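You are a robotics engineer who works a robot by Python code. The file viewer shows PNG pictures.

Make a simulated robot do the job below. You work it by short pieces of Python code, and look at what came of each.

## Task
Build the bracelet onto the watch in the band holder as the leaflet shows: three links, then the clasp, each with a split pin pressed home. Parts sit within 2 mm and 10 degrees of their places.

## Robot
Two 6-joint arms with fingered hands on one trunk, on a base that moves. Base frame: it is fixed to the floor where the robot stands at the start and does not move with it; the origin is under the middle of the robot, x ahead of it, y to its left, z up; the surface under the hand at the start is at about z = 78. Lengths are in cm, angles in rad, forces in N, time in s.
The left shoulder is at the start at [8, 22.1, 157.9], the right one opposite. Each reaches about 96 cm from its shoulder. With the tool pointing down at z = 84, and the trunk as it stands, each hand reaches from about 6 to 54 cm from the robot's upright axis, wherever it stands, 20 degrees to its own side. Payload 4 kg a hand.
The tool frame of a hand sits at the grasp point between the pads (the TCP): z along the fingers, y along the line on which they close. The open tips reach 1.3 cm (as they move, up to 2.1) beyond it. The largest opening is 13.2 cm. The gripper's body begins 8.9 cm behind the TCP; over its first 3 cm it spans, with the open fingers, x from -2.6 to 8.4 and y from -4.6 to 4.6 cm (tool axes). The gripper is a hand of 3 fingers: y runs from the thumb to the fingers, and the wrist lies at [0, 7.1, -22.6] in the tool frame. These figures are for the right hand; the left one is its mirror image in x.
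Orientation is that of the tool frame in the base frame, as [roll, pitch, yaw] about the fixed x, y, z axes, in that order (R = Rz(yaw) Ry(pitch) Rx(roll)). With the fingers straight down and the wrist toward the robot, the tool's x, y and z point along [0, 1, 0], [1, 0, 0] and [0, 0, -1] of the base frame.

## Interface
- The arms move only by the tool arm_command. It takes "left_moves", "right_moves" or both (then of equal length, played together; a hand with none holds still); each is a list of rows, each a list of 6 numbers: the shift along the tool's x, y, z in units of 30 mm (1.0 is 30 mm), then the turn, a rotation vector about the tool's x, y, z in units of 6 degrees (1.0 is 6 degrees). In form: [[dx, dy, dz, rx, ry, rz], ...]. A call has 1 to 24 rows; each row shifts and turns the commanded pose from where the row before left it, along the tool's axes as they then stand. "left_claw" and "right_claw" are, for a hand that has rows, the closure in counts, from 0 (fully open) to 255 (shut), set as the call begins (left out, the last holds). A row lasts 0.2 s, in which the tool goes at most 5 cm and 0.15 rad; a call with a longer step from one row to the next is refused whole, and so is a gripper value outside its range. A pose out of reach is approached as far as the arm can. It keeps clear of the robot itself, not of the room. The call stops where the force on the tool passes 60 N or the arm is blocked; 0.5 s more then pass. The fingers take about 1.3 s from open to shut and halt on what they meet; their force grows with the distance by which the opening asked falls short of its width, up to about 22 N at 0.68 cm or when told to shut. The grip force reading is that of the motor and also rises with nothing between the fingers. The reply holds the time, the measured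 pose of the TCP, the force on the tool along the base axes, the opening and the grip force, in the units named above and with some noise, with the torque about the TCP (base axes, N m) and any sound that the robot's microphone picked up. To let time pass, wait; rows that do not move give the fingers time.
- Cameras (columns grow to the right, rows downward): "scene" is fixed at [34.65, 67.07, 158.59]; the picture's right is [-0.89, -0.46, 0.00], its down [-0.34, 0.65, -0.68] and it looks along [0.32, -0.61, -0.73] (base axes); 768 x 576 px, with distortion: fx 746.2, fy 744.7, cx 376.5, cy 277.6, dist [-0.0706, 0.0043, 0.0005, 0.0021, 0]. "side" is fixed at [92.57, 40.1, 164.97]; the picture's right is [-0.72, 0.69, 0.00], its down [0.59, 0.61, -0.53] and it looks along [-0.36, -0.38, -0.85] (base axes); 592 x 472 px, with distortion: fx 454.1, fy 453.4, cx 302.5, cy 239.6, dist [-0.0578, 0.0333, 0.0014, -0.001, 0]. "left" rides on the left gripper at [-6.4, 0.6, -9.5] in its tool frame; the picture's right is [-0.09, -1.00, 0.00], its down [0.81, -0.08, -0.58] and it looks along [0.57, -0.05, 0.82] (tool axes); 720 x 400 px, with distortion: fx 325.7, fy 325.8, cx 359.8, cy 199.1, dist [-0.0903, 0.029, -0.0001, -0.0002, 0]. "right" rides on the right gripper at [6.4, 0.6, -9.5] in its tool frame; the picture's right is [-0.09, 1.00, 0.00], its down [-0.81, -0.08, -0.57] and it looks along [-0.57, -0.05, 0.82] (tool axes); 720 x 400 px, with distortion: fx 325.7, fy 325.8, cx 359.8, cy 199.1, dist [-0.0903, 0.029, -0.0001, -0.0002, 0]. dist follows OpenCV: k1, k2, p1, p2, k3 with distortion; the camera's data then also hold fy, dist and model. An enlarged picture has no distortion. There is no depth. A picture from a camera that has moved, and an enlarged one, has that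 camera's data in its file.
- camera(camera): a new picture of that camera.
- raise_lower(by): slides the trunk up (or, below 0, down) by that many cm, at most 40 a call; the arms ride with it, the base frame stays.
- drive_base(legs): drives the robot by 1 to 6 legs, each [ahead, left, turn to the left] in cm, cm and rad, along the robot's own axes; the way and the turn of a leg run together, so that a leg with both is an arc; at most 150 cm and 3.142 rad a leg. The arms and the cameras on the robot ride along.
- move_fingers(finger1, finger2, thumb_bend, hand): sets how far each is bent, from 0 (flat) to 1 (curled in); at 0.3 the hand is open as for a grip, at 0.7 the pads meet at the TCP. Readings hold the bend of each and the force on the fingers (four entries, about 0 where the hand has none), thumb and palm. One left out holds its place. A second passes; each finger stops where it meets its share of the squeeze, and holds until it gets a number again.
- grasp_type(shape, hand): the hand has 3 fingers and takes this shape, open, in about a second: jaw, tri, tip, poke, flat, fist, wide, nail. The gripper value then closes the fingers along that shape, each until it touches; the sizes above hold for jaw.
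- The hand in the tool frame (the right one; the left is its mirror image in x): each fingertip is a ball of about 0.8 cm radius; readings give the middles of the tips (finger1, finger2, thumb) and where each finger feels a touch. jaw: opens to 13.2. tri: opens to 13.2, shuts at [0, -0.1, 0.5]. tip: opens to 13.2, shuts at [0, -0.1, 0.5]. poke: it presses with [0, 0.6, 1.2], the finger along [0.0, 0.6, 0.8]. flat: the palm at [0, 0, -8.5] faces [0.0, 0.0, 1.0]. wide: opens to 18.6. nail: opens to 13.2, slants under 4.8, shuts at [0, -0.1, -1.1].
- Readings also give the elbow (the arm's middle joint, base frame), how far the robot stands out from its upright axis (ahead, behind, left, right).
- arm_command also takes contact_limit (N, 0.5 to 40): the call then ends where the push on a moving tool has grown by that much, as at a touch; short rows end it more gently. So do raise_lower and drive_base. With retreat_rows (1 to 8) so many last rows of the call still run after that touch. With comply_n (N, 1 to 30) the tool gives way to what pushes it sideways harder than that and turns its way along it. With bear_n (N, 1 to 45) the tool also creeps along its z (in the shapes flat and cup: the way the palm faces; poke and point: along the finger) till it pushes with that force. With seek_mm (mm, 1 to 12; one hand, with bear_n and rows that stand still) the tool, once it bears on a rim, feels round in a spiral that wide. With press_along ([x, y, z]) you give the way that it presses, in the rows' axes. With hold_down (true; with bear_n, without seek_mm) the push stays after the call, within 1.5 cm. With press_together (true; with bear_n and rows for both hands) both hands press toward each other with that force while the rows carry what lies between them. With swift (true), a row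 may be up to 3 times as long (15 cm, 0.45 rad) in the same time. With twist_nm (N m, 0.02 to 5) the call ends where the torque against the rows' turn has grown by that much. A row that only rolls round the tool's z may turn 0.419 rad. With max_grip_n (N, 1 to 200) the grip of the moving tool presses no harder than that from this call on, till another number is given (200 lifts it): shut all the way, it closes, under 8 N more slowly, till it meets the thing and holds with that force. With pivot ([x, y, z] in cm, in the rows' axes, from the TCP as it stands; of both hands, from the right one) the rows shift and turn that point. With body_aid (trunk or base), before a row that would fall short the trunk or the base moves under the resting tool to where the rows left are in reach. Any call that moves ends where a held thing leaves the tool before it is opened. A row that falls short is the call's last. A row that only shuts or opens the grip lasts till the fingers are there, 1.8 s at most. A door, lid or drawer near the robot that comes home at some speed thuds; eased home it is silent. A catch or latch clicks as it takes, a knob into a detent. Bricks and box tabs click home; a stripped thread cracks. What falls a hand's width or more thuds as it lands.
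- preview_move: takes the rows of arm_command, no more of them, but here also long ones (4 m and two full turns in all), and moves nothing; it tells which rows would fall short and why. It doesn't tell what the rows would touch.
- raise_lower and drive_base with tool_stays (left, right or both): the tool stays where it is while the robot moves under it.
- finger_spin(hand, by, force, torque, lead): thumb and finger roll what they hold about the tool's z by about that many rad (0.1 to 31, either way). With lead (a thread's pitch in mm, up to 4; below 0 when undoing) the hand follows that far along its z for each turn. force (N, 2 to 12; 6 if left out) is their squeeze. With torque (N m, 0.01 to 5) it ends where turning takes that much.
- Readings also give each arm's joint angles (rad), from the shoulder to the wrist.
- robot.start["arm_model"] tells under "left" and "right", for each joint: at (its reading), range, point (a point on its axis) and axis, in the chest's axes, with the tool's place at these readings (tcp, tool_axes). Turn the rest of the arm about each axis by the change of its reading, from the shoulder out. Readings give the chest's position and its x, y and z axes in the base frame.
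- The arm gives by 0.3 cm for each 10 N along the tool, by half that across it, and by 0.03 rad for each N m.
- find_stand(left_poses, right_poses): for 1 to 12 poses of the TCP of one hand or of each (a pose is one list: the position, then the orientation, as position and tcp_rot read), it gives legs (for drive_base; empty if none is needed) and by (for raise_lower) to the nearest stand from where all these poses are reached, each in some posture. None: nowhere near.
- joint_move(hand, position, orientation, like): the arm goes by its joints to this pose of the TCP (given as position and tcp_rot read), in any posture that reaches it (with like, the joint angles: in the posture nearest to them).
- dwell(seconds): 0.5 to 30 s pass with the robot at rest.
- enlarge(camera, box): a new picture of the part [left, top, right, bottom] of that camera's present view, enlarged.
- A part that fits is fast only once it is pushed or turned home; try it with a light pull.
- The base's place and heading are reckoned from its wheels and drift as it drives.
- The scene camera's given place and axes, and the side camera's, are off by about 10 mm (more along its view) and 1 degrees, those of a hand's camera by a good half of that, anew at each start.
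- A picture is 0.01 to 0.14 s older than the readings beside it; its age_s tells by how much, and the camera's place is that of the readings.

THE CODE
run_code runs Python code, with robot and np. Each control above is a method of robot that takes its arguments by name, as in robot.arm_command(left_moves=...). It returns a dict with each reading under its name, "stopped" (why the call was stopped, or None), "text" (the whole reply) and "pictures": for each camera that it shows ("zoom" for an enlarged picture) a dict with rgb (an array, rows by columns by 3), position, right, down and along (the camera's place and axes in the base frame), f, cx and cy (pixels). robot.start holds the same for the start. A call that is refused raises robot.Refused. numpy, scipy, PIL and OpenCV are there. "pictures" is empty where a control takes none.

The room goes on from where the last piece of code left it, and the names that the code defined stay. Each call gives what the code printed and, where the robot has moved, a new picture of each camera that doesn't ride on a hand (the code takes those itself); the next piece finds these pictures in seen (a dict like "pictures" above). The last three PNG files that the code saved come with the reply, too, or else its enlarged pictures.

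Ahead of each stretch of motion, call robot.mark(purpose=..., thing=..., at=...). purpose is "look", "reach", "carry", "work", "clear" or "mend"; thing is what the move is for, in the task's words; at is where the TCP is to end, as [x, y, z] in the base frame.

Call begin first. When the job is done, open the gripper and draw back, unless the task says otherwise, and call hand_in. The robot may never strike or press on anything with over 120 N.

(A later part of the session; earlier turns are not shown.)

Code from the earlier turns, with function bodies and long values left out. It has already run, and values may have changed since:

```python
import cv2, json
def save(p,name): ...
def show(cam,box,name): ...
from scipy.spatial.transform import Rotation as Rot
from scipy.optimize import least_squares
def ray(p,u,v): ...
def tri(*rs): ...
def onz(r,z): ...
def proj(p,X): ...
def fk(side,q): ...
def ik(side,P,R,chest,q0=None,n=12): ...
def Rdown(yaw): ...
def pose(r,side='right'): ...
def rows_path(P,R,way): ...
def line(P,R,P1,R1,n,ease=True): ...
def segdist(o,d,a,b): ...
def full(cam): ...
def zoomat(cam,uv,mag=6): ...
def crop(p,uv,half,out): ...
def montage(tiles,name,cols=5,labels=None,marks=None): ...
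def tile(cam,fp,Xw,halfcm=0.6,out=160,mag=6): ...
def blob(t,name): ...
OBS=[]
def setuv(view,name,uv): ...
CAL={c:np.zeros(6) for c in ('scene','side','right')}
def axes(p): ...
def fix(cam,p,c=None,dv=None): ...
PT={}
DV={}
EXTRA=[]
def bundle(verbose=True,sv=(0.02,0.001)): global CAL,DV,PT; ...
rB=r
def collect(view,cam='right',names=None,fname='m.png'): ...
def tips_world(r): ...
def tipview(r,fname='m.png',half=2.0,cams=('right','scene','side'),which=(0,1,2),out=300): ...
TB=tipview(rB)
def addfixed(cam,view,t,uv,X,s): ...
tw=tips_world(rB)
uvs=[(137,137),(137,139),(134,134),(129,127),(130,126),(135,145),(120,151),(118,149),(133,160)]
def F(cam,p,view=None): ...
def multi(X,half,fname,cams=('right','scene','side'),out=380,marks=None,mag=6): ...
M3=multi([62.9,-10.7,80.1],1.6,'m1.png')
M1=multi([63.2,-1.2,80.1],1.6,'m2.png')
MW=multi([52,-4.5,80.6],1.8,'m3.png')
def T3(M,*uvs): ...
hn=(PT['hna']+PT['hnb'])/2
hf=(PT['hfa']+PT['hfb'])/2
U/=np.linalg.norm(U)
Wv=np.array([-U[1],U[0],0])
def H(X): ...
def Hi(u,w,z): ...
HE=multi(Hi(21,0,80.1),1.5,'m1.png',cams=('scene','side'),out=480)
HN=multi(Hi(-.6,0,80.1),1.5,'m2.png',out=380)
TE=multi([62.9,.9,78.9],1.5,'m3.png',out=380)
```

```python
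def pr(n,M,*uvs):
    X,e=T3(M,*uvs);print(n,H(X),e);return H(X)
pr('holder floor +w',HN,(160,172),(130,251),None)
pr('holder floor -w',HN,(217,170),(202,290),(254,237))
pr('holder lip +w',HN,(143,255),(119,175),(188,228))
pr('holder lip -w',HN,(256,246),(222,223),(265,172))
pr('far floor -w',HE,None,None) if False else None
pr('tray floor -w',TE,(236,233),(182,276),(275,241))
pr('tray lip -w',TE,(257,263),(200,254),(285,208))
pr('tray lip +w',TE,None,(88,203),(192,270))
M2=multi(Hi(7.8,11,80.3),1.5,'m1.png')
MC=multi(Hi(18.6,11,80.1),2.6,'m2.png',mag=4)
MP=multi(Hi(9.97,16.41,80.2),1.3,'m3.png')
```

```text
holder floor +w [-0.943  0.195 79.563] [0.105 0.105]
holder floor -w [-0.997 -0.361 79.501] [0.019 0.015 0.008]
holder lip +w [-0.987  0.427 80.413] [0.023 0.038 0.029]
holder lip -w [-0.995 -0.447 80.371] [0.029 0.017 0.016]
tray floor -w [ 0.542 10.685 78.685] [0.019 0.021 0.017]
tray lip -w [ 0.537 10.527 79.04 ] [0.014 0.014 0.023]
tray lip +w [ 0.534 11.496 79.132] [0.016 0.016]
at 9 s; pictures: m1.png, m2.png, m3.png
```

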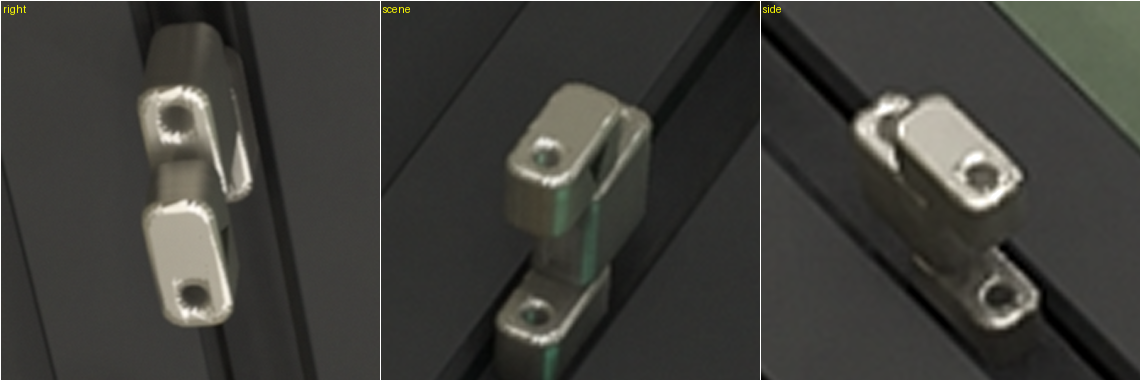

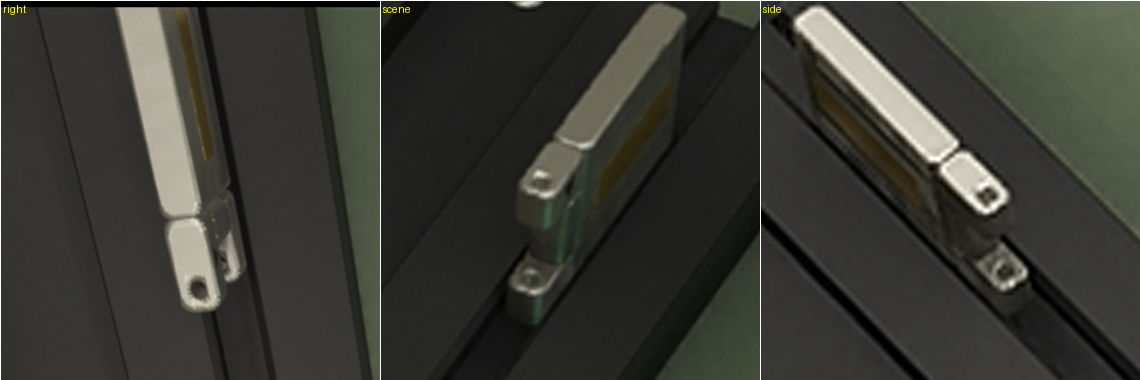

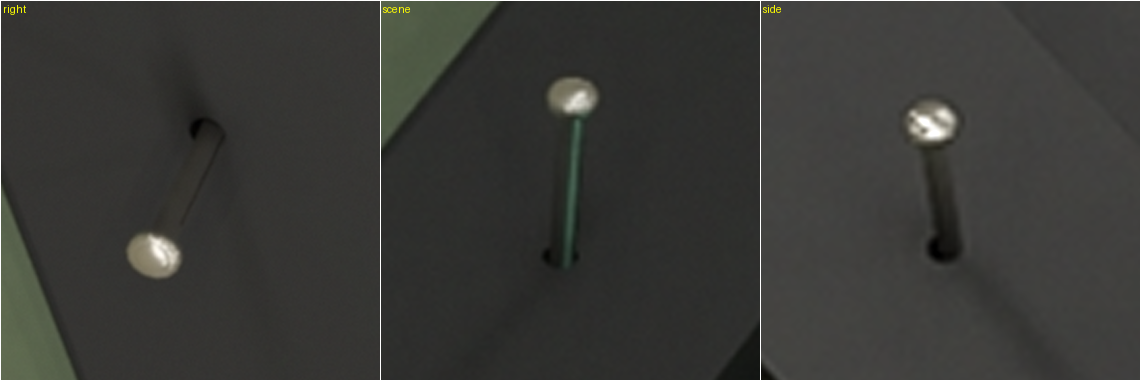

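```python
pr('L2top',M2,(193,295),(165,154),(220,174));pr('L2tongue',M2,(174,119),None,(132,117))
pr('Ctop',MC,(198,289),(161,180),(227,195));pr('pinbase',MP,(205,130),(180,256),(184,248))
RW=np.array([U,-Wv,[0,0,-1]]).T
cur=rB
def status(r):
    P,R=pose(r)
    print('t',r['clock'],'H',H(P),'rot err',Rot.from_matrix(RW.T@R).as_rotvec(),'F',r['right_ft_force'],'w',r['right_width'],'grip',r['right_grip_force'],'stopped',r['stopped'])
    print('  tips',r['right_fingertips'],'bend',r['right_bend'],'ff',r['right_finger forces'],'chest z',r['chest position'][2])
    for k in r:
        if any(s in k for s in('sound','touch','mean','heard')): print('  ',k,r[k])
def cmd(rows,**kw):
    global cur
    cur=robot.arm_command(right_moves=rows,**kw);status(cur);return cur
def goto(Xs,n,R1=None,**kw):
    P,R=pose(cur);return cmd(rows_path(P,R,line(P,R,Xs,RW if R1 is None else R1,n)),**kw)
tgt=Hi(3.05,11,84.3)
robot.mark(purpose='reach',thing='first link (gold)',at=[float(v) for v in Hi(3.05,11,81.2)])
r=goto(tgt,9,right_claw=205);rC=r;print(r['text'])
HC=full('right');save(HC,'r.png')
TC=tipview(r,'m2.png')
```

```text
L2top [ 7.324 10.999 81.092] [0.02  0.023 0.004]
L2tongue [ 8.552 10.972 80.46 ] [0.003 0.003]
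Ctop [17.527 10.995 81.094] [0.032 0.022 0.012]
pinbase [10.048 16.512 79.46 ] [0.014 0.005 0.012]
t 11.8 H [ 3.025 10.946 84.23 ] rot err [ 0.001 -0.001 -0.003] F [-0.5, -0.1, 0.3] w 2.44 grip 0.1 stopped None
  tips [[1.11, 1.87, 0.37], [-1.2, 1.79, 0.39], [0.0, -1.69, 0.3]] bend [0.64, 0.64, 0.63] ff [0.0, 0.1, 0.1, 0.1, 0.1, 0.1] chest z 141.69
clock: 11.8
left_position: [43.81, 62.39, 98.22]
left_tcp_rot: [2.199, 0.0, 2.419]
left_ft_force: [-0.1, 0.1, 1.5]
left_wrist_torque: [-0.01, 0.03, 0.01]
left_width: 13.18
left_grip_force: 0.1
left_shape: jaw
left_bend: [0.3, 0.3, 0.3]
left_finger forces: [0.0, 0.0, 0.0, 0.0, 0.0, 0.0]
left_fingertips: [[-1.22, 7.4, 0.51], [1.19, 7.42, 0.48], [-0.01, -7.54, 0.45]]
left_joint angles: [0.848, 0.098, 0.0, 1.95, 0.002, -1.801, 0.0]
left_elbow: [13.11, 27.84, 104.91]
right_position: [62.81, -0.9, 84.23]
right_tcp_rot: [-3.141, 0.001, -1.61]
right_ft_force: [-0.5, -0.1, 0.3]
right_wrist_torque: [-0.01, 0.0, -0.02]
right_width: 2.44
right_grip_force: 0.1
right_shape: tip
right_bend: [0.64, 0.64, 0.63]
right_finger forces: [0.0, 0.1, 0.1, 0.1, 0.1, 0.1]
right_fingertips: [[1.11, 1.87, 0.37], [-1.2, 1.79, 0.39], [0.0, -1.69, 0.3]]
right_joint angles: [-0.422, 0.386, 0.0, 1.25, -0.342, -1.014, -2.592]
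right_elbow: [24.08, -14.83, 108.54]
right joints allow a turn about the tool's z of: [1.745, -0.175]
trunk travel left (down, up): [-67.1, 16.9]
robot x, y, heading: [-0.02, 0.41, -0.001]
stands out: [69.1, 29.0, 68.2, 31.4]
chest position: [0.42, 0.26, 141.69]
chest axes: [[1.0, 0.0, -0.0022], [0.0, 1.0, -0.0012], [0.0022, 0.0012, 1.0]]
at 12 s; pictures: scene, side, r.png, m2.png
```

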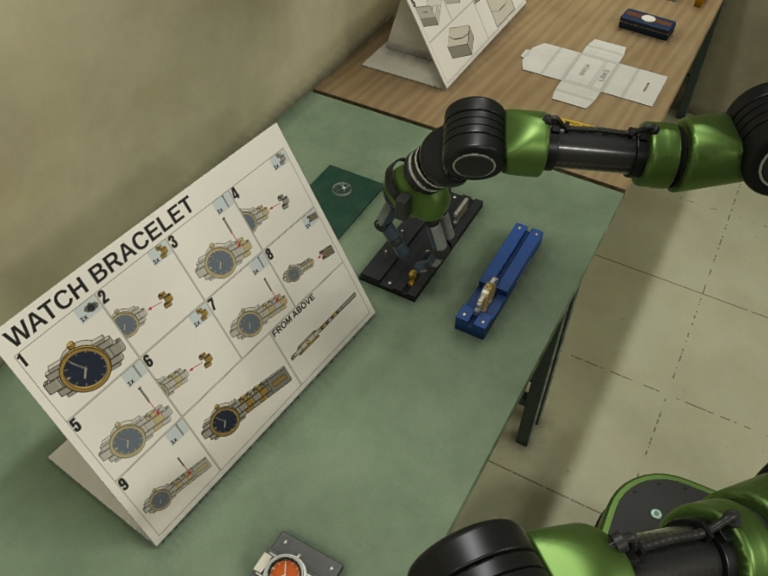

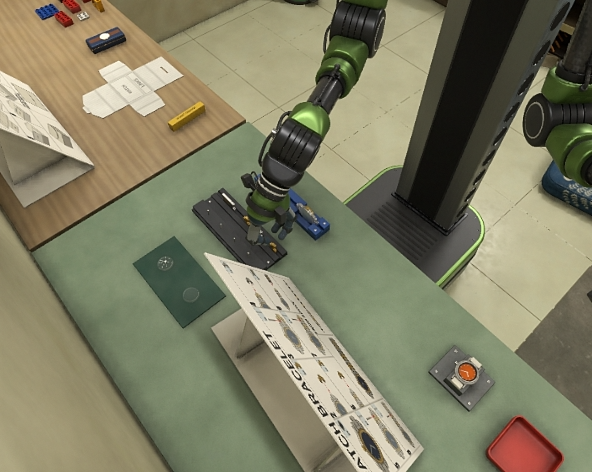

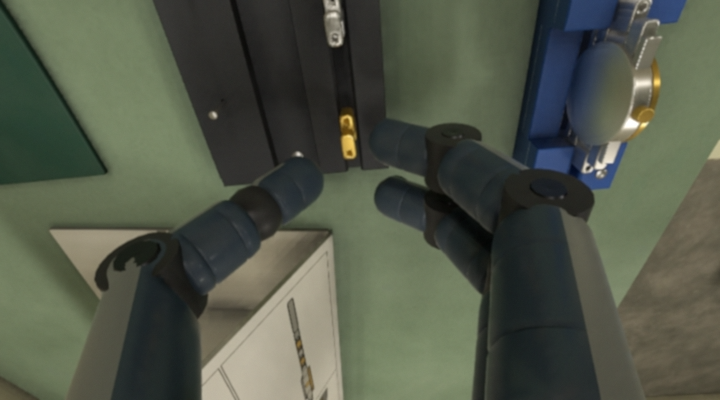

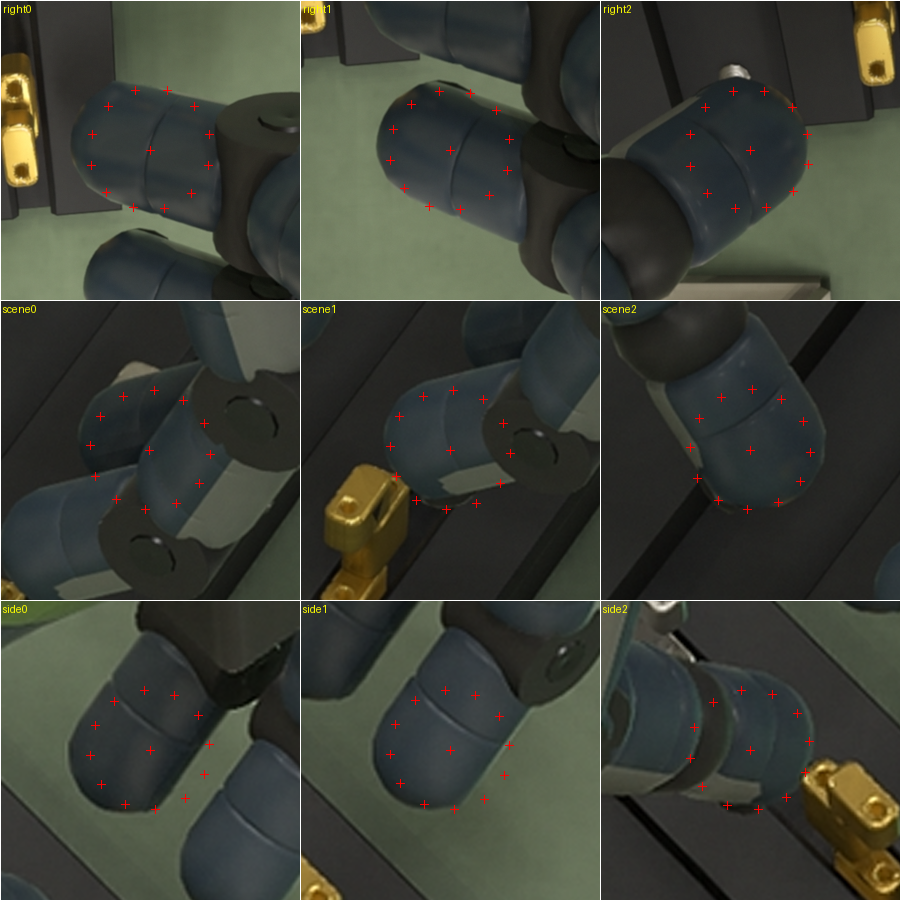

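```python
L1top=Hi(2.6,11.005,81.09);L1tg=Hi(3.845,10.99,80.47)
N1=multi(Hi(3.2,11,80.6),1.5,'m1.png',marks=[L1top,L1tg])
N2=multi(Hi(7.8,11,80.6),1.5,'m2.png',cams=('right',),marks=[Hi(7.324,11,81.09),Hi(8.56,10.98,80.47)])
collect('C',names=['p1','hnb'],fname='m3.png')
```

```text
[('Cp1', array([71.885, 84.968])), ('Chnb', array([74.408, 52.748]))]
at 12 s; pictures: m1.png, m2.png, m3.png
```

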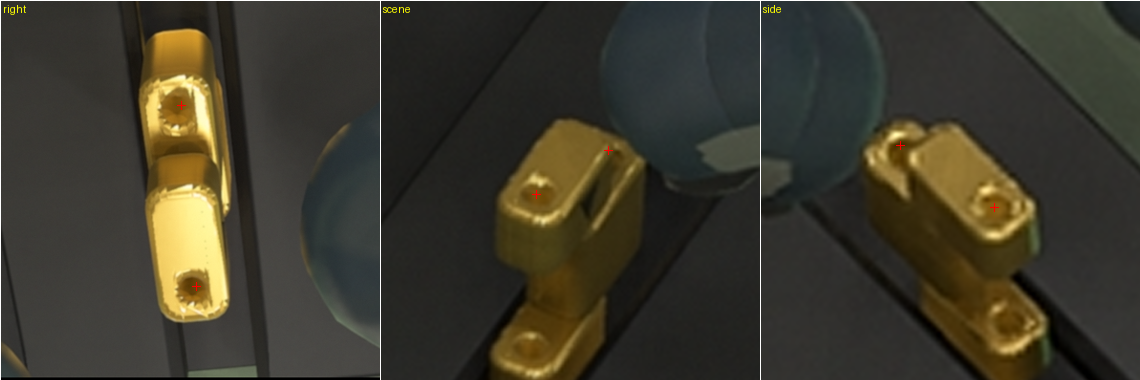

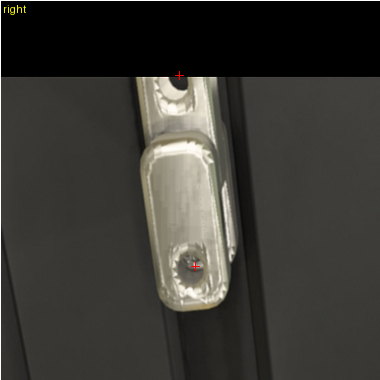

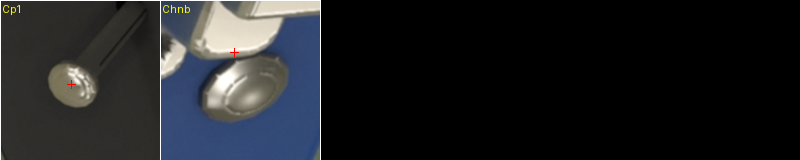

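```python
setuv('C','hnb',(83,89));setuv('C','p1',(73,84.5))
def unfix(cam,t):
    # back to nominal camera data
    c=CAL[cam];M=axes(t)@Rot.from_rotvec(c[3:]).as_matrix().T;q={a:b for a,b in t.items() if a!='rgb'}
    q['position']=np.array(t['position'])-M@c[:3];q['right'],q['down'],q['along']=M.T;return q
for nm,uvs in {'L1top':[(192,287),(156,193),(236,205)],'L1tg':[(175,109),None,None]}.items():
    for cam,t,uv in zip(('right','scene','side'),N1,uvs):
        if uv and nm=='L1top': OBS.append(dict(cam=cam,view='C' if cam=='right' else cam,name=nm,pic=unfix(cam,t),uv=np.array(uv,float),s=.02))
bundle()
hn=(PT['hna']+PT['hnb'])/2;hf=(PT['hfa']+PT['hfb'])/2
U=hf-hn;U[2]=0;U/=np.linalg.norm(U);Wv=np.array([-U[1],U[0],0]);RW=np.array([U,-Wv,[0,0,-1]]).T;print('yaw',np.arctan2(-U[0],-U[1]))
for n in PT: print(n,H(PT[n]))
uvs=[(133,144),(139,145),(146,138),(140,135),(146,141),(163,147),(129,151),(133,148),(154,143)]
P,R=pose(rC)
for i in range(3):
    X,e=tri(*[ray(fix(c,TC[3*j+i],dv=DV['C'] if j==0 else None),*uvs[3*j+i]) for j,c in enumerate(('right','scene','side'))])
    print(i,R.T@(X-P-DV['C'][:3]),np.round(e,2),rC['right_fingertips'][i])
```

```text
rms cm 0.004760348969178093 worst side L1top 0.0216455853395424
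scene [0.773 0.727 0.169] [0.268 0.322 0.482] +- [0.375 0.331 0.186] [0.179 0.201 0.131]
side [-0.482 -0.015 -1.022] [-0.3   -0.064  0.233] +- [0.322 0.397 0.144] [0.224 0.185 0.145]
right [ 0.339  0.195 -0.045] [-0.257  0.057  0.637] +- [0.047 0.048 0.036] [0.097 0.104 0.173]
A [-0.009 -0.006  0.005] [-0.015  0.059 -0.007]
B [0.013 0.006 0.004] [ 0.033 -0.037 -0.023]
C [-0.003  0.    -0.009] [-0.015 -0.017  0.023]
L1top [62.898 -0.499 81.144] +- [0.042 0.046 0.055]
hfa [ 52.561 -17.437  80.454] +- [0.054 0.058 0.078]
hfb [ 49.767 -17.312  80.452] +- [0.055 0.062 0.08 ]
hna [53.437  2.533 80.504] +- [0.044 0.047 0.056]
hnb [50.642  2.66  80.514] +- [0.045 0.05  0.058]
p1 [68.198 -3.07  81.138] +- [0.041 0.049 0.055]
p2 [67.975 -8.058 81.138] +- [0.041 0.049 0.057]
p3 [ 67.755 -13.044  81.128] +- [0.045 0.049 0.063]
p4 [ 67.539 -18.042  81.115] +- [0.053 0.049 0.075]
tf [ 64.875 -21.451  78.79 ] +- [0.063 0.061 0.09 ]
tn [65.839  0.471 78.819] +- [0.045 0.05  0.057]
yaw 0.04380312443798882
L1top [ 2.617 10.984 81.144]
hfa [19.992  1.398 80.454]
hfb [19.99  -1.398 80.452]
hna [ 0.002  1.399 80.504]
hnb [-0.002 -1.399 80.514]
p1 [ 4.953 16.391 81.138]
p2 [ 9.947 16.387 81.138]
p3 [14.938 16.386 81.128]
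p4 [19.94  16.389 81.115]
tf [23.463 13.876 78.79 ]
tn [ 1.52  13.879 78.819]
0 [1.272 1.633 0.28 ] [0.02 0.01 0.01] [1.11, 1.87, 0.37]
1 [-1.038  1.637  0.335] [0.02 0.02 0.03] [-1.2, 1.79, 0.39]
2 [ 0.161 -1.62   0.305] [0.07 0.04 0.08] [0.0, -1.69, 0.3]
at 12 s; pictures: none, as the robot has not moved
```

```python
r=goto(Hi(3.11,10.985,81.02),4)
N1=multi(Hi(3.2,11,80.6),2.2,'m1.png',marks=[Hi(2.617,10.984,81.14)],mag=3)
r=cmd([[0]*6],right_claw=255,max_grip_n=6)
N1=multi(Hi(3.2,11,80.6),2.2,'m2.png',marks=[Hi(2.617,10.984,81.14)],mag=3)
```

```text
t 12.9 H [ 3.136 11.039 81.13 ] rot err [ 0.001 -0.001 -0.005] F [-0.1, -0.9, 0.0] w 2.44 grip 0.0 stopped None
  tips [[1.2, 2.17, 0.51], [-1.23, 2.01, 0.54], [0.01, -2.26, 0.32]] bend [0.62, 0.62, 0.63] ff [0.1, 0.1, 0.0, 0.1, 0.1, 0.0] chest z 141.92
t 14.6 H [ 3.148 11.009 81.13 ] rot err [ 0.002 -0.001 -0.005] F [-0.8, -0.9, -0.8] w 0.01 grip 6.1 stopped None
  tips [[1.23, 1.04, 0.52], [-1.18, 0.96, 0.55], [-0.04, -0.76, 0.39]] bend [0.69, 0.69, 0.7] ff [3.2, 3.6, 0.1, 0.0, 5.8, 0.1] chest z 141.92
   left_mean force [-0.1, -0.1, -0.07]
   right_mean force [-0.13, 0.03, 0.22]
   right_touch [[0.79, 0.52, 0.64], [-0.82, 0.5, 0.54], [-0.02, -0.04, 0.48]]
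at 15 s; pictures: scene, side, m1.png, m2.png
```

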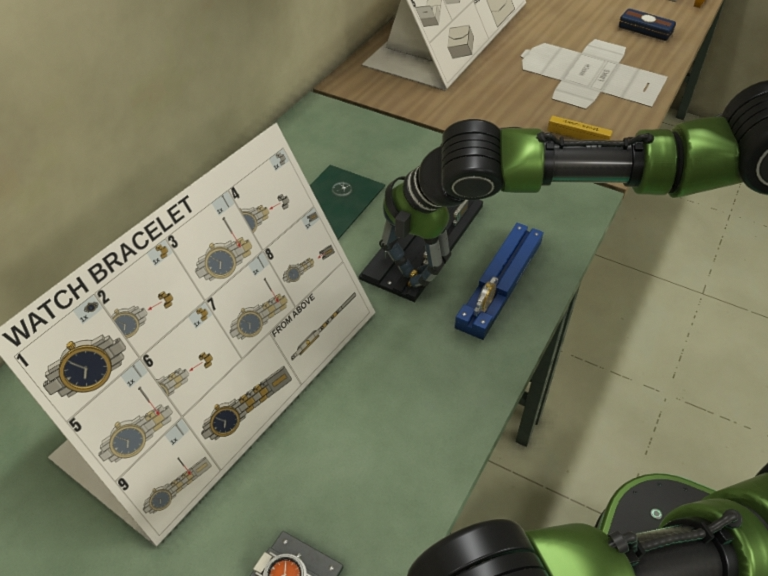

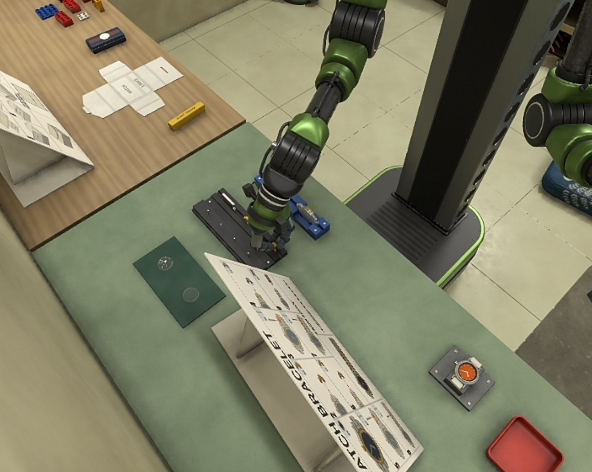

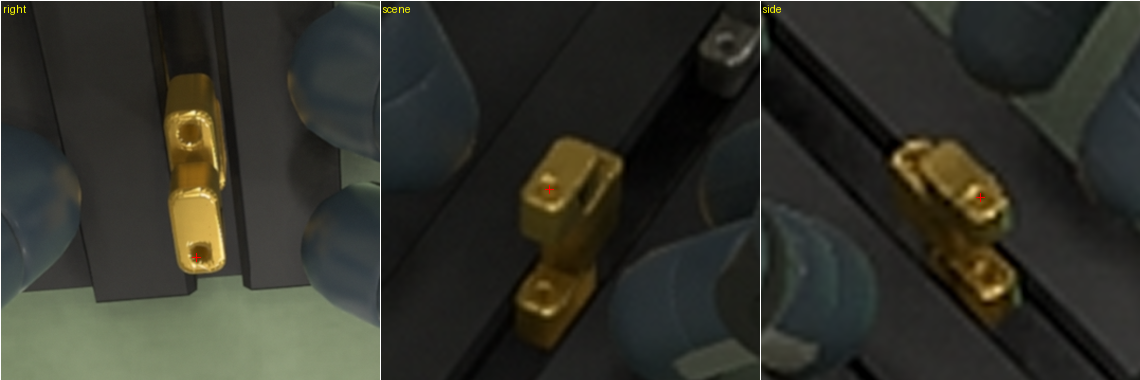

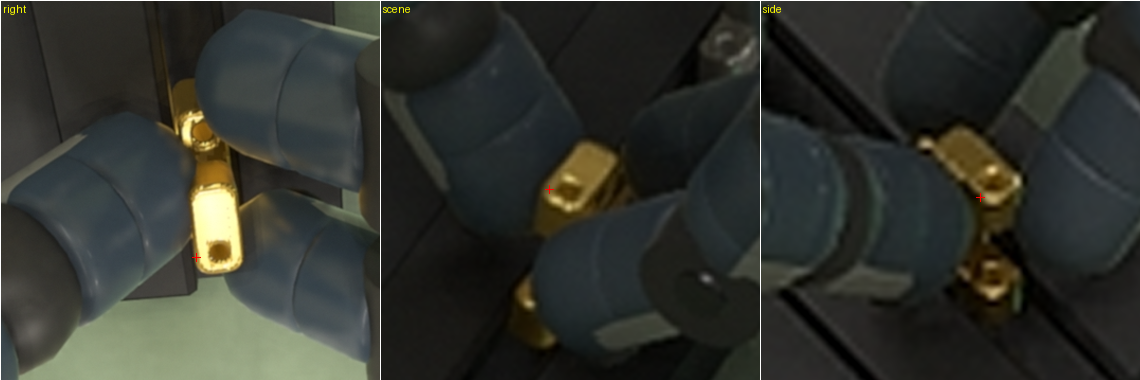

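```python
a=pr('top',N1,(219,251),(190,184),(236,181))
print('bot',H(onz(ray(N1[2],232,274),79.41)),'tongue',H(onz(ray(N1[0],203,131),80.52)))
print(cur['text'])
G=multi(Hi(3.2,10.85,80.6),1.6,'m1.png',mag=4)
```

```text
top [ 2.697 10.736 81.211] [0.04  0.061 0.055]
bot [ 2.587 10.961 79.41 ] tongue [ 3.906 10.769 80.52 ]
clock: 14.6
left_position: [43.81, 62.43, 98.22]
left_tcp_rot: [2.199, 0.0, 2.419]
left_ft_force: [0.4, 0.3, -1.1]
left_mean force: [-0.1, -0.1, -0.07]
left_wrist_torque: [0.02, 0.03, 0.02]
left_width: 13.18
left_grip_force: 0.0
left_shape: jaw
left_bend: [0.3, 0.3, 0.3]
left_finger forces: [0.0, 0.0, 0.0, 0.0, 0.0, 0.1]
left_fingertips: [[-1.22, 7.4, 0.51], [1.19, 7.42, 0.48], [-0.01, -7.54, 0.45]]
left_joint angles: [0.85, 0.098, 0.0, 1.95, 0.002, -1.799, 0.0]
left_elbow: [13.11, 27.84, 104.91]
right_position: [62.9, -1.03, 81.13]
right_tcp_rot: [-3.14, 0.001, -1.61]
right_ft_force: [-0.8, -0.9, -0.8]
right_mean force: [-0.13, 0.03, 0.22]
right_wrist_torque: [0.0, 0.01, 0.02]
right_width: 0.01
right_grip_force: 6.1
right_shape: tip
right_bend: [0.69, 0.69, 0.7]
right_finger forces: [3.2, 3.6, 0.1, 0.0, 5.8, 0.1]
right_fingertips: [[1.23, 1.04, 0.52], [-1.18, 0.96, 0.55], [-0.04, -0.76, 0.39]]
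right_touch: [[0.79, 0.52, 0.64], [-0.82, 0.5, 0.54], [-0.02, -0.04, 0.48]]
right_joint angles: [-0.421, 0.394, 0.0, 1.143, -0.363, -0.922, -2.553]
right_elbow: [24.34, -14.67, 108.81]
right joints allow a turn about the tool's z of: [1.396, -0.175]
trunk travel left (down, up): [-67.1, 16.9]
robot x, y, heading: [-0.02, 0.41, -0.001]
stands out: [68.2, 29.0, 68.2, 31.4]
chest position: [0.34, 0.14, 141.92]
chest axes: [[1.0, 0.0, -0.0022], [0.0, 1.0, -0.0012], [0.0022, 0.0012, 1.0]]
at 15 s; pictures: m1.png
```

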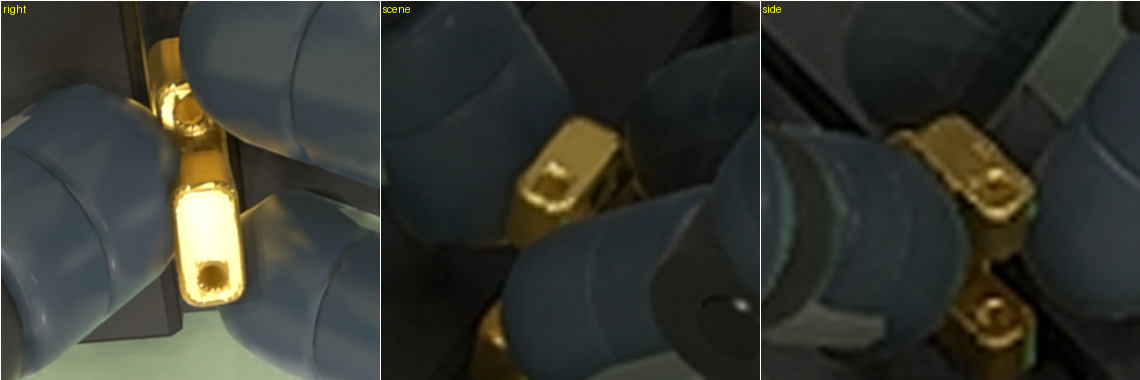

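```python
def spline(P,pts,ns):
    out=[];A=np.array(P,float)
    for B,n in zip(pts,ns):
        B=np.array(B,float)
        for i in range(1,n+1): out.append(A+(B-A)*i/n)
        A=B
    return out
def smooth(pts,keep=0):
    q=[np.array(p) for p in pts]
    for i in range(max(keep,1),len(pts)-1): q[i]=(pts[i-1]+2*pts[i]+pts[i+1])/4
    return q
def via(pts,ns,keep=0,R1=None,**kw):
    P,R=pose(cur);R1=RW if R1 is None else R1
    ps=smooth(spline(P,pts,ns),keep);n=len(ps);w=Rot.from_matrix(R1@R.T).as_rotvec()
    way=[(p,Rot.from_rotvec(w*max(0,(i+1-keep))/(n-keep)).as_matrix()@R) for i,p in enumerate(ps)]
    return cmd(rows_path(P,R,way),**kw)
h=H(pose(cur)[0])
robot.mark(purpose='carry',thing='first link (gold)',at=[float(v) for v in Hi(8.05,.23,81.95)])
r=via([Hi(h[0],h[1]+.24,h[2]),Hi(h[0],h[1]+.24,h[2]+.8),Hi(h[0]+.1,h[1],83.8),Hi(8.7,1.2,84.0),Hi(9.0,.23,83.4)],[2,2,2,6,2],keep=4)
G=multi(Hi(9.1,0,82.0),2.4,'m1.png',mag=3);save(full('right'),'r.png')
```

```text
t 17.9 H [ 8.891  0.09  83.41 ] rot err [ 0.002 -0.002  0.003] F [0.6, -0.2, 0.3] w 0.01 grip 6.0 stopped None
  tips [[1.17, 0.69, 0.4], [-1.24, 0.93, 0.55], [0.02, -0.45, 0.27]] bend [0.71, 0.7, 0.7] ff [1.5, 3.3, 0.0, 0.0, 3.5, 0.0] chest z 141.94
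   right_touch [[0.63, 0.46, 0.48], [-0.76, 0.58, 0.42], [-0.15, 0.17, 0.37]]
at 18 s; pictures: scene, side, m1.png, r.png
```

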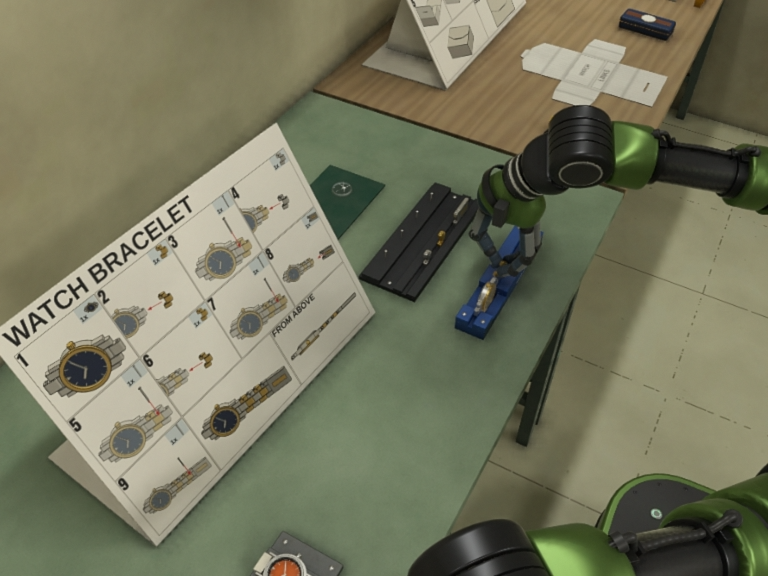

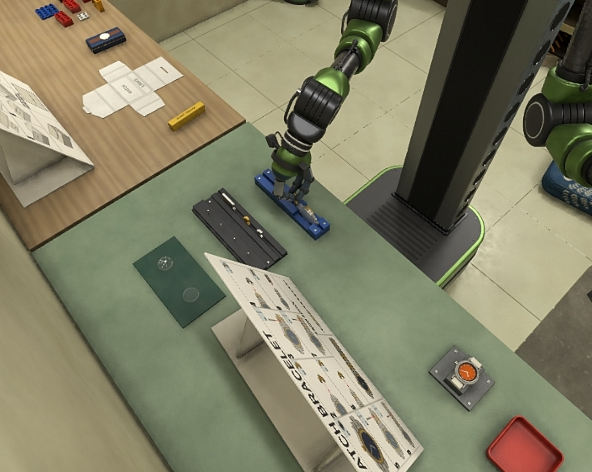

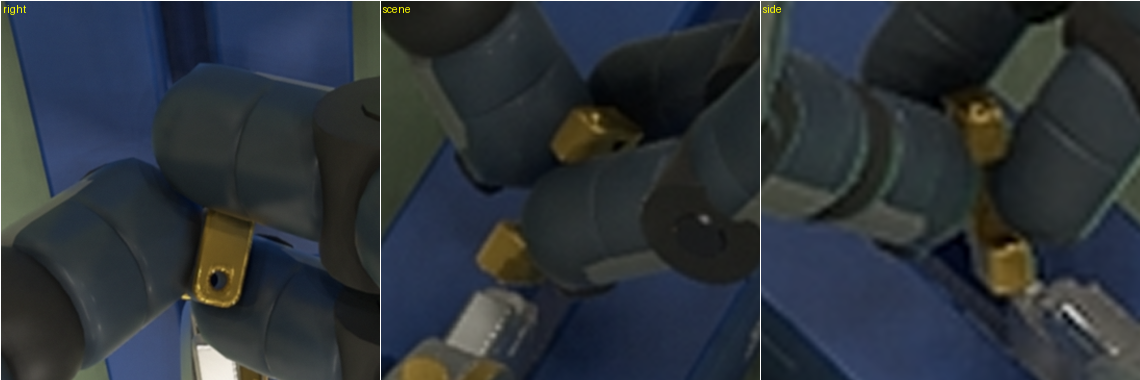

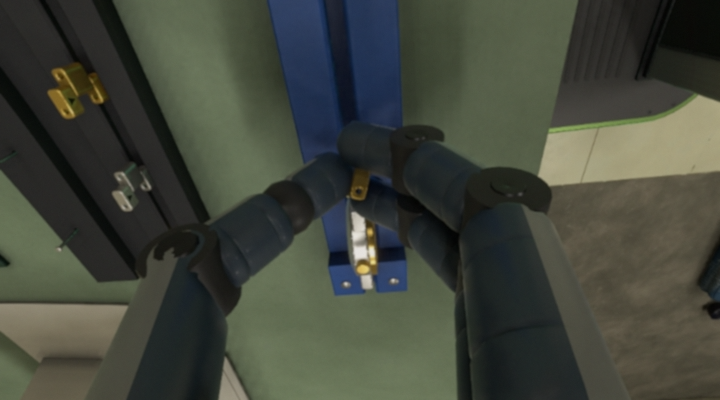

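```python
G=multi(Hi(8.7,-.2,82.6),1.7,'m1.png',mag=5,out=500)
def bright(T,name,g=1.8):
    TT=[]
    for t in T:
        q=dict(t);q['rgb']=(255*(t['rgb']/255.)**(1/g)).astype(np.uint8);TT.append(q)
    return TT
montage(bright(G,''),'m1.png',3)
print(cur['text'])
```

```text
clock: 17.9
left_position: [43.81, 62.42, 98.22]
left_tcp_rot: [2.199, 0.0, 2.419]
left_ft_force: [-0.1, -0.1, 0.6]
left_wrist_torque: [0.0, 0.0, -0.03]
left_width: 13.18
left_grip_force: 0.1
left_shape: jaw
left_bend: [0.3, 0.3, 0.3]
left_finger forces: [0.0, 0.0, 0.1, 0.1, 0.1, 0.0]
left_fingertips: [[-1.22, 7.4, 0.51], [1.19, 7.42, 0.48], [-0.01, -7.54, 0.45]]
left_joint angles: [0.848, 0.099, 0.0, 1.946, 0.002, -1.799, 0.0]
left_elbow: [13.0, 27.75, 105.04]
right_position: [51.74, -6.29, 83.41]
right_tcp_rot: [-3.14, 0.002, -1.618]
right_ft_force: [0.6, -0.2, 0.3]
right_wrist_torque: [-0.04, 0.0, 0.02]
right_width: 0.01
right_grip_force: 6.0
right_shape: tip
right_bend: [0.71, 0.7, 0.7]
right_finger forces: [1.5, 3.3, 0.0, 0.0, 3.5, 0.0]
right_fingertips: [[1.17, 0.69, 0.4], [-1.24, 0.93, 0.55], [0.02, -0.45, 0.27]]
right_touch: [[0.63, 0.46, 0.48], [-0.76, 0.58, 0.42], [-0.15, 0.17, 0.37]]
right_joint angles: [-0.415, 0.042, 0.0, 1.681, -0.328, -1.098, -2.623]
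right_elbow: [13.03, -20.07, 104.6]
right joints allow a turn about the tool's z of: [1.571, -0.175]
trunk travel left (down, up): [-67.1, 16.9]
robot x, y, heading: [-0.02, 0.41, -0.001]
stands out: [57.0, 29.0, 68.2, 31.4]
chest position: [0.2, 0.18, 141.94]
chest axes: [[1.0, 0.0, -0.0017], [0.0, 1.0, -0.0009], [0.0017, 0.0009, 1.0]]
at 18 s; pictures: m1.png
```

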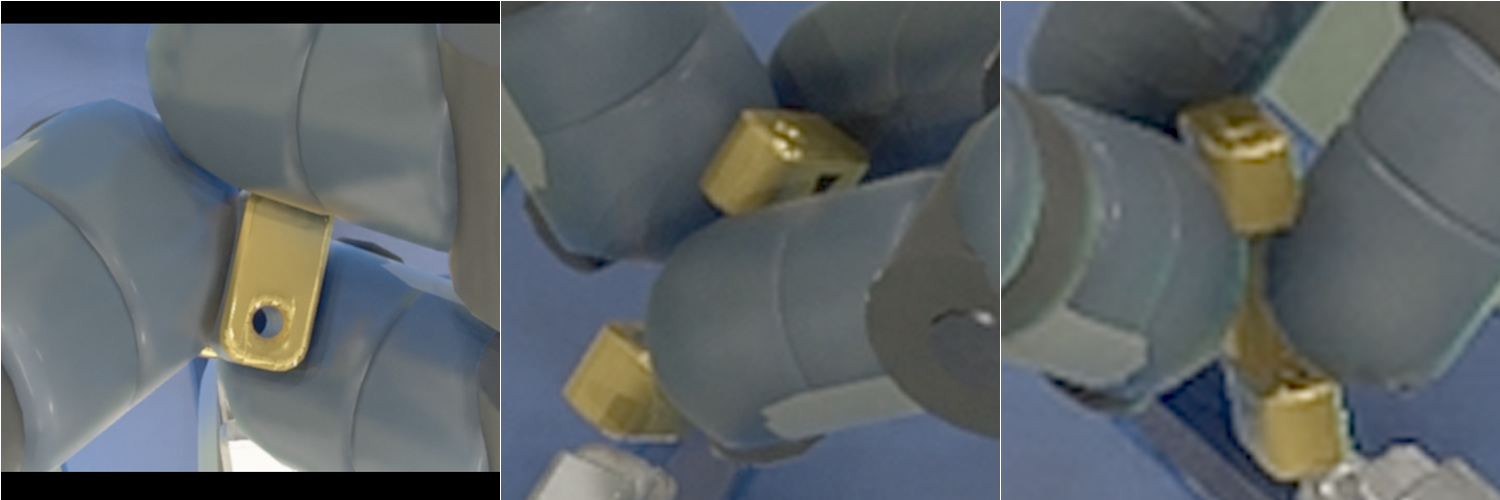

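```python
HB3=np.array([U,Wv,[0,0,1]]).T   # holder axes in base
def rrect(a0,a1,z,t=.275,r=.17):
    pts=[]
    for (ca,ct,s) in [(a1-r,t-r,0),(a0+r,t-r,90),(a0+r,-t+r,180),(a1-r,-t+r,270)]:
        for k in range(4): g=np.radians(s+30*k);pts.append([ca+r*np.cos(g),ct+r*np.sin(g),z])
    return np.array(pts+[pts[0]])
def circ(a,z,r=.11): return np.array([[a+r*np.cos(g),r*np.sin(g),z] for g in np.linspace(0,2*np.pi,13)])
LINK=[rrect(-.3,.85,0),rrect(-.3,.85,-.62),rrect(.4,1.55,-.65),rrect(.4,1.55,-1.75),rrect(-.3,.85,-1.78),rrect(-.3,.85,-2.4),circ(0,0),circ(1.25,-.65),circ(0,-1.78)]
def place(x,pts): return np.array([Hi(*(x[:3]+Rot.from_rotvec(x[3:]).apply(p))) for p in np.atleast_2d(pts)])
def overlay(T,curves,name,g=1.6):
    TT=bright(T,'',g)
    for t in TT:
        im=t['rgb'].copy()
        for c in curves:
            uv=np.array([proj(t,p) for p in c]);cv2.polylines(im,[np.round(uv*16).astype(np.int32)],False,(255,0,0),1,cv2.LINE_AA,4)
        t['rgb']=im
    montage(TT,name,len(TT))
def fitlink(T,obs,x0,lines=(),prior=None):
    def f(x):
        r=[]
        for i,p,uv,s in obs: r+=list((proj(T[i],place(x,p)[0])-uv)/s)
        for i,p,q,uv,s in lines:
            a=proj(T[i],place(x,p)[0]);b=proj(T[i],place(x,q)[0]);n=np.array([-(b-a)[1],(b-a)[0]]);r.append((np.array(uv)-a)@n/np.linalg.norm(n)/s)
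        if prior is not None: r+=list((x-x0)/prior)
        return np.array(r)
    s=least_squares(f,x0);print('pos',s.x[:3],'rot deg (about u,w,z)',np.degrees(s.x[3:]),'res',np.round(s.fun,1));return s.x
obs=[(0,(0,0,0),(268,320),2),(1,(0,0,0),(287,138),5),(2,(0,0,0),(243,122),5),(0,(0,0,-.62),(266,323),4),
(1,(-.3,0,-.62),(218,198),8),(2,(-.3,0,-.62),(268,230),8),(2,(-.3,0,-1.78),(303,395),8),(2,(-.3,0,-2.4),(310,475),8),(1,(-.3,0,-2.4),(80,413),8)]
lines=[(0,(-.1,.275,-.04),(.7,.275,-.04),(247,200),3),(0,(-.1,.275,-.04),(.7,.275,-.04),(222,335),3),(0,(-.1,-.275,-.04),(.7,-.275,-.04),(332,225),3),(0,(-.1,-.275,-.04),(.7,-.275,-.04),(308,350),3)]
xl=fitlink(G,obs,np.array([8.7,-.3,83.6,0,.5,0]),lines)
overlay(G,[place(xl,c) for c in LINK],'m1.png')
Rl=Rot.from_rotvec(xl[3:]).as_matrix();print(Rl)
P,R=pose(cur)
for t in cur['right_fingertips']: print(Rl.T@(H(P+R@(np.array(t)+[.13,0,0]))-xl[:3]))
```

```text
pos [ 8.84  -0.347 83.687] rot deg (about u,w,z) [  9.784  34.643 -20.91 ] res [ 0.7  0.2  2.1 -1.1  1.4  1.4 -4.  -0.6  1.   0.8  1.1 -0.4  0.1 -0.8  1.1 -0.1  0.4  0.2 -0.6  0.3  0.2  0.8]
[[ 0.761  0.383  0.523]
 [-0.284  0.922 -0.262]
 [-0.583  0.051  0.811]]
[1.496 0.245 0.221]
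[-0.189 -0.899 -1.098]
[ 0.221  0.868 -0.569]
at 18 s; pictures: m1.png
```

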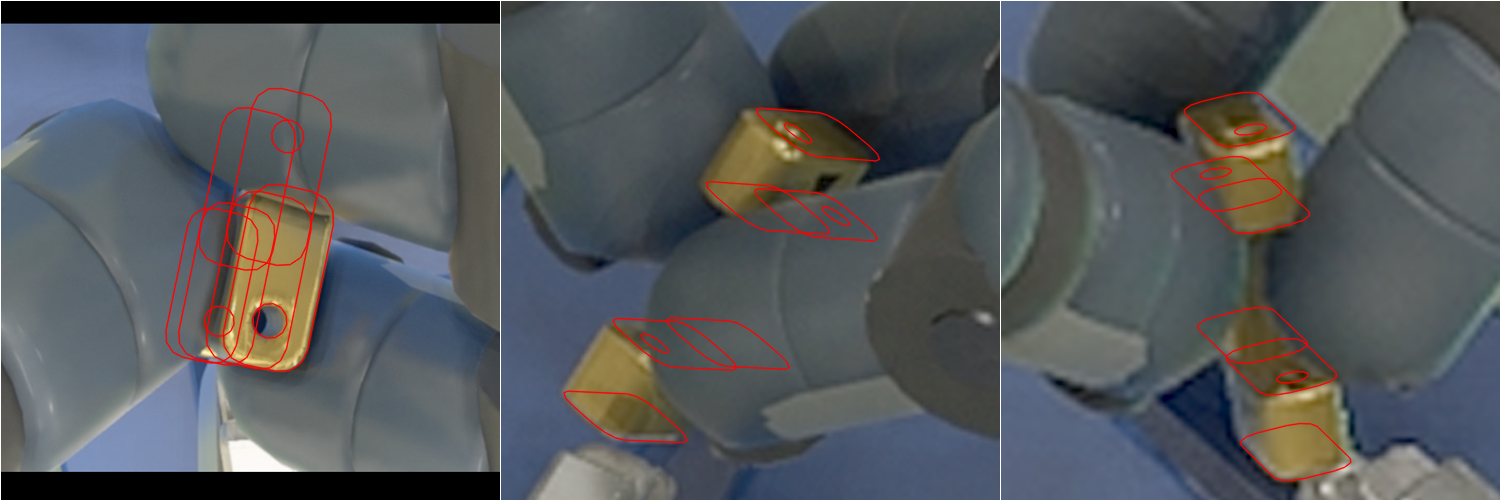

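```python
def landmarks(names,fname='m3.png'):
    fp=fix('right',full('right'));T=[];Lb=[];Mk=[]
    for k in names:
        uv=proj(fp,PT[k])
        if not(8<uv[0]<712 and 8<uv[1]<392): continue
        z=zoomat('right',uv);zf=fix('right',z);dist=(PT[k]-zf['position'])@zf['along']
        t=crop(z,proj(zf,PT[k]),0.6*z['f']/dist,160);T.append(t);Lb.append(k);Mk.append(blob(t,k))
    montage(T,fname,5,Lb,Mk);print(list(zip(Lb,Mk)));return dict(zip(Lb,zip(T,Mk)))
LM=landmarks(['hna','hnb','p1','tn'])
Xh=place(xl,(0.2,0,0))[0]
Gh=multi(Xh,0.9,'m1.png',cams=('right',),out=720)
G2=multi(Hi(8.3,-.1,82.7),1.5,'m2.png',cams=('scene','side'),out=700);montage(bright(G2,'',1.6),'m2.png',2)
```

```text
[('hna', array([82.849, 64.342])), ('hnb', array([85.066, 63.174])), ('p1', array([72.88 , 64.291])), ('tn', array([82.22 , 99.831]))]
at 18 s; pictures: m3.png, m1.png, m2.png
```

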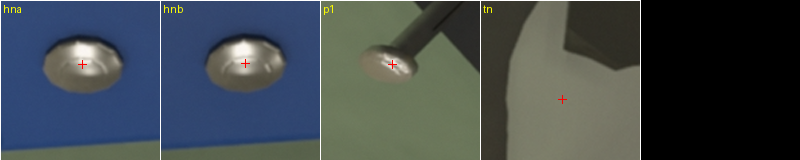

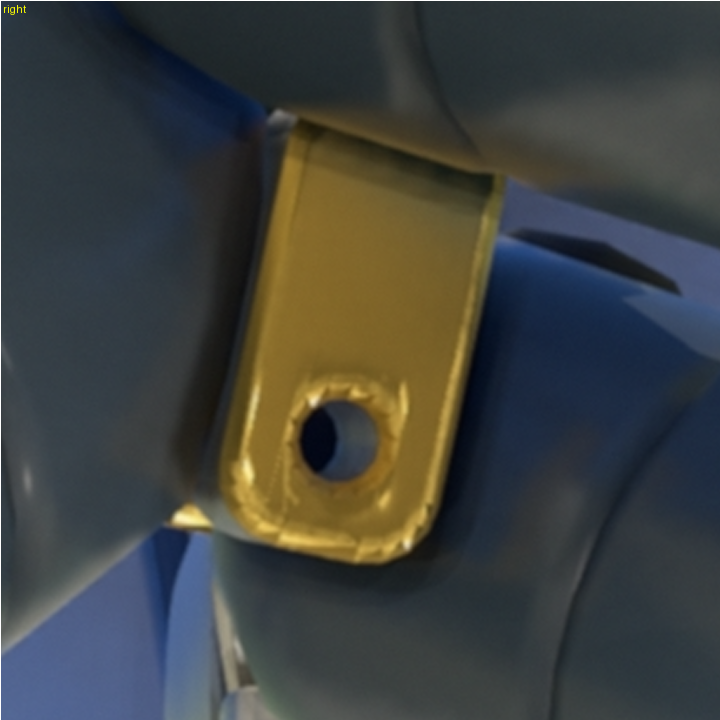

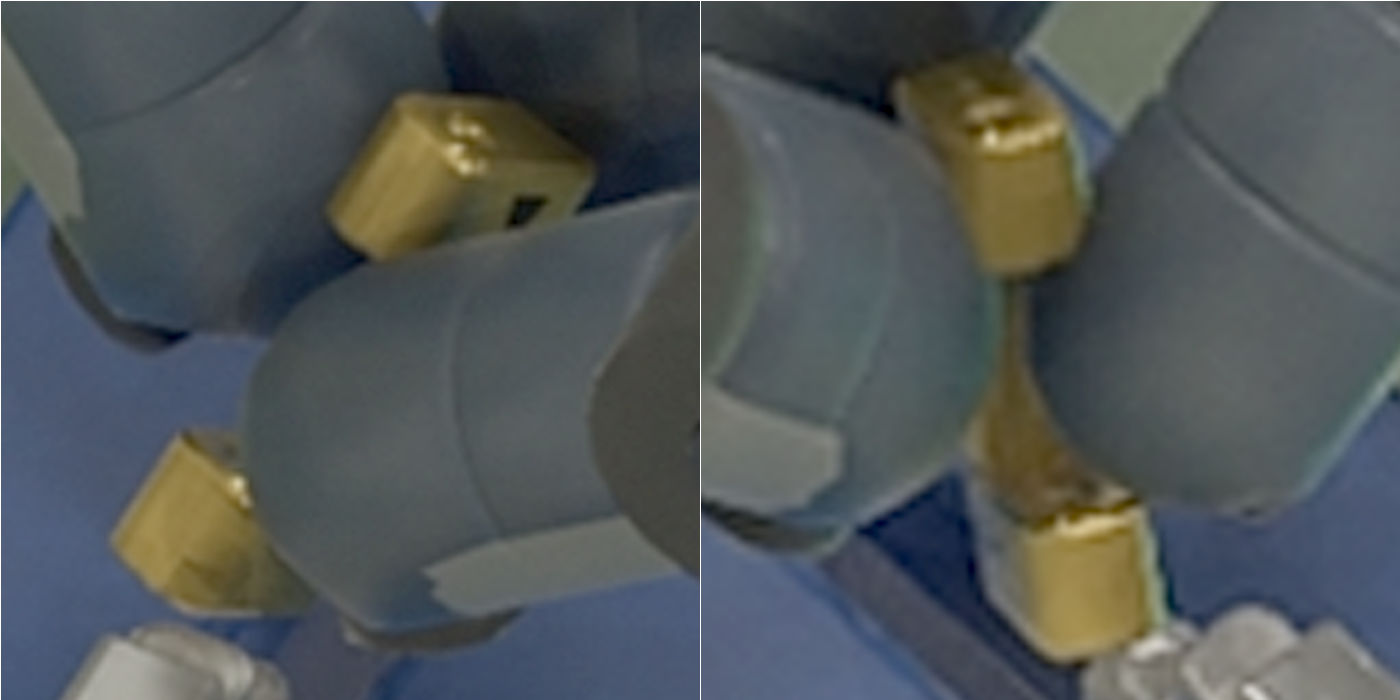

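```python
def locate(obs,sv=(.1,.003)):
    # obs: (nominal picture, uv, X)
    def f(dv):
        r=[]
        for t,uv,X in obs:
            q=fix('right',t,dv=dv);r+=list((proj(q,X)-uv)/q['f']*((X-q['position'])@q['along'])/.012)
        return np.r_[r,dv/np.repeat(sv,3)]
    s=least_squares(f,np.zeros(6));print('dv (u,w,z)',HB3.T@s.x[:3],'rot',HB3.T@s.x[3:],'res',np.round(s.fun[:-6],1));return s.x
dvD=locate([(LM['hna'][0],LM['hna'][1],PT['hna']),(LM['hnb'][0],LM['hnb'][1],PT['hnb']),(LM['p1'][0],np.array([69,63.5]),PT['p1'])])
def shift(t,dv):
    q=dict(t);q['position']=t['position']+dv[:3];q['right'],q['down'],q['along']=(Rot.from_rotvec(dv[3:]).as_matrix()@axes(t)).T;return q
GG=[shift(Gh[0],dvD),G2[0],G2[1],shift(G[0],dvD)]
obs=[(0,(0,0,0),(344,439),3),(0,(0,0,-.6),(298,437),4),(1,(0,0,0),(465,125),8),(2,(0,0,0),(293,110),8),
(1,(-.3,0,-.6),(355,232),10),(2,(-.3,0,-.6),(335,268),10),(2,(-.3,0,-1.8),(385,525),10),(2,(-.3,0,-2.38),(395,655),10),(1,(-.3,0,-2.38),(135,572),10),(1,(-.3,0,-1.8),(210,462),14)]
lines=[(0,(-.1,.275,-.06),(.7,.275,-.06),(289,130),4),(0,(-.1,.275,-.06),(.7,.275,-.06),(220,465),4),(0,(-.1,-.275,-.06),(.7,-.275,-.06),(505,185),4),(0,(-.1,-.275,-.06),(.7,-.275,-.06),(442,495),4)]
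xl=fitlink(GG,obs,xl,lines)
overlay(GG[1:3],[place(xl,c) for c in LINK],'m1.png');overlay(GG[:1],[place(xl,c) for c in LINK],'m2.png')
Rl=Rot.from_rotvec(xl[3:]).as_matrix()
P,R=pose(cur);Pt=P+dvD[:3]
for t in cur['right_fingertips']: print(Rl.T@(H(Pt+R@(np.array(t)+[.13,0,0]))-xl[:3]))
Rlb=HB3@Rl   # link axes in base
Rup=HB3@Rlb.T@R;print('tool axes upright (u,w,z)\n',HB3.T@Rup)
off=Rlb.T@(P-Hi(*xl[:3]));print('tcp in link frame',off)
print(ik('right',Hi(9.3,0,83)+HB3@off,Rup,np.array(cur['chest position']),n=5))
```

```text
dv (u,w,z) [-0.15   0.054 -0.016] rot [-0.     0.002  0.   ] res [ 0.  -0.3 -0.2  0.3  0.1  0.1]
pos [ 8.745 -0.306 83.793] rot deg (about u,w,z) [ 10.234  32.893 -21.202] res [-0.1  0.3 -0.8 -1.1  0.2 -0.2  2.6 -0.4 -0.   0.2  1.8 -0.9  0.7 -0.2  1.5 -0.6 -0.5 -0.9 -0.5 -0.4 -0.9 -0.5  0.7  1.2]
[1.523 0.229 0.042]
[-0.199 -0.931 -1.212]
[ 0.226  0.843 -0.72 ]
tool axes upright (u,w,z)
 [[ 0.778  0.289  0.557]
 [ 0.386 -0.92  -0.062]
 [ 0.495  0.263 -0.828]]
tcp in link frame [ 0.212  0.397 -0.35 ]
[array([-0.576,  0.251,  1.327,  2.578,  1.271,  0.139])]
at 18 s; pictures: m1.png, m2.png
```

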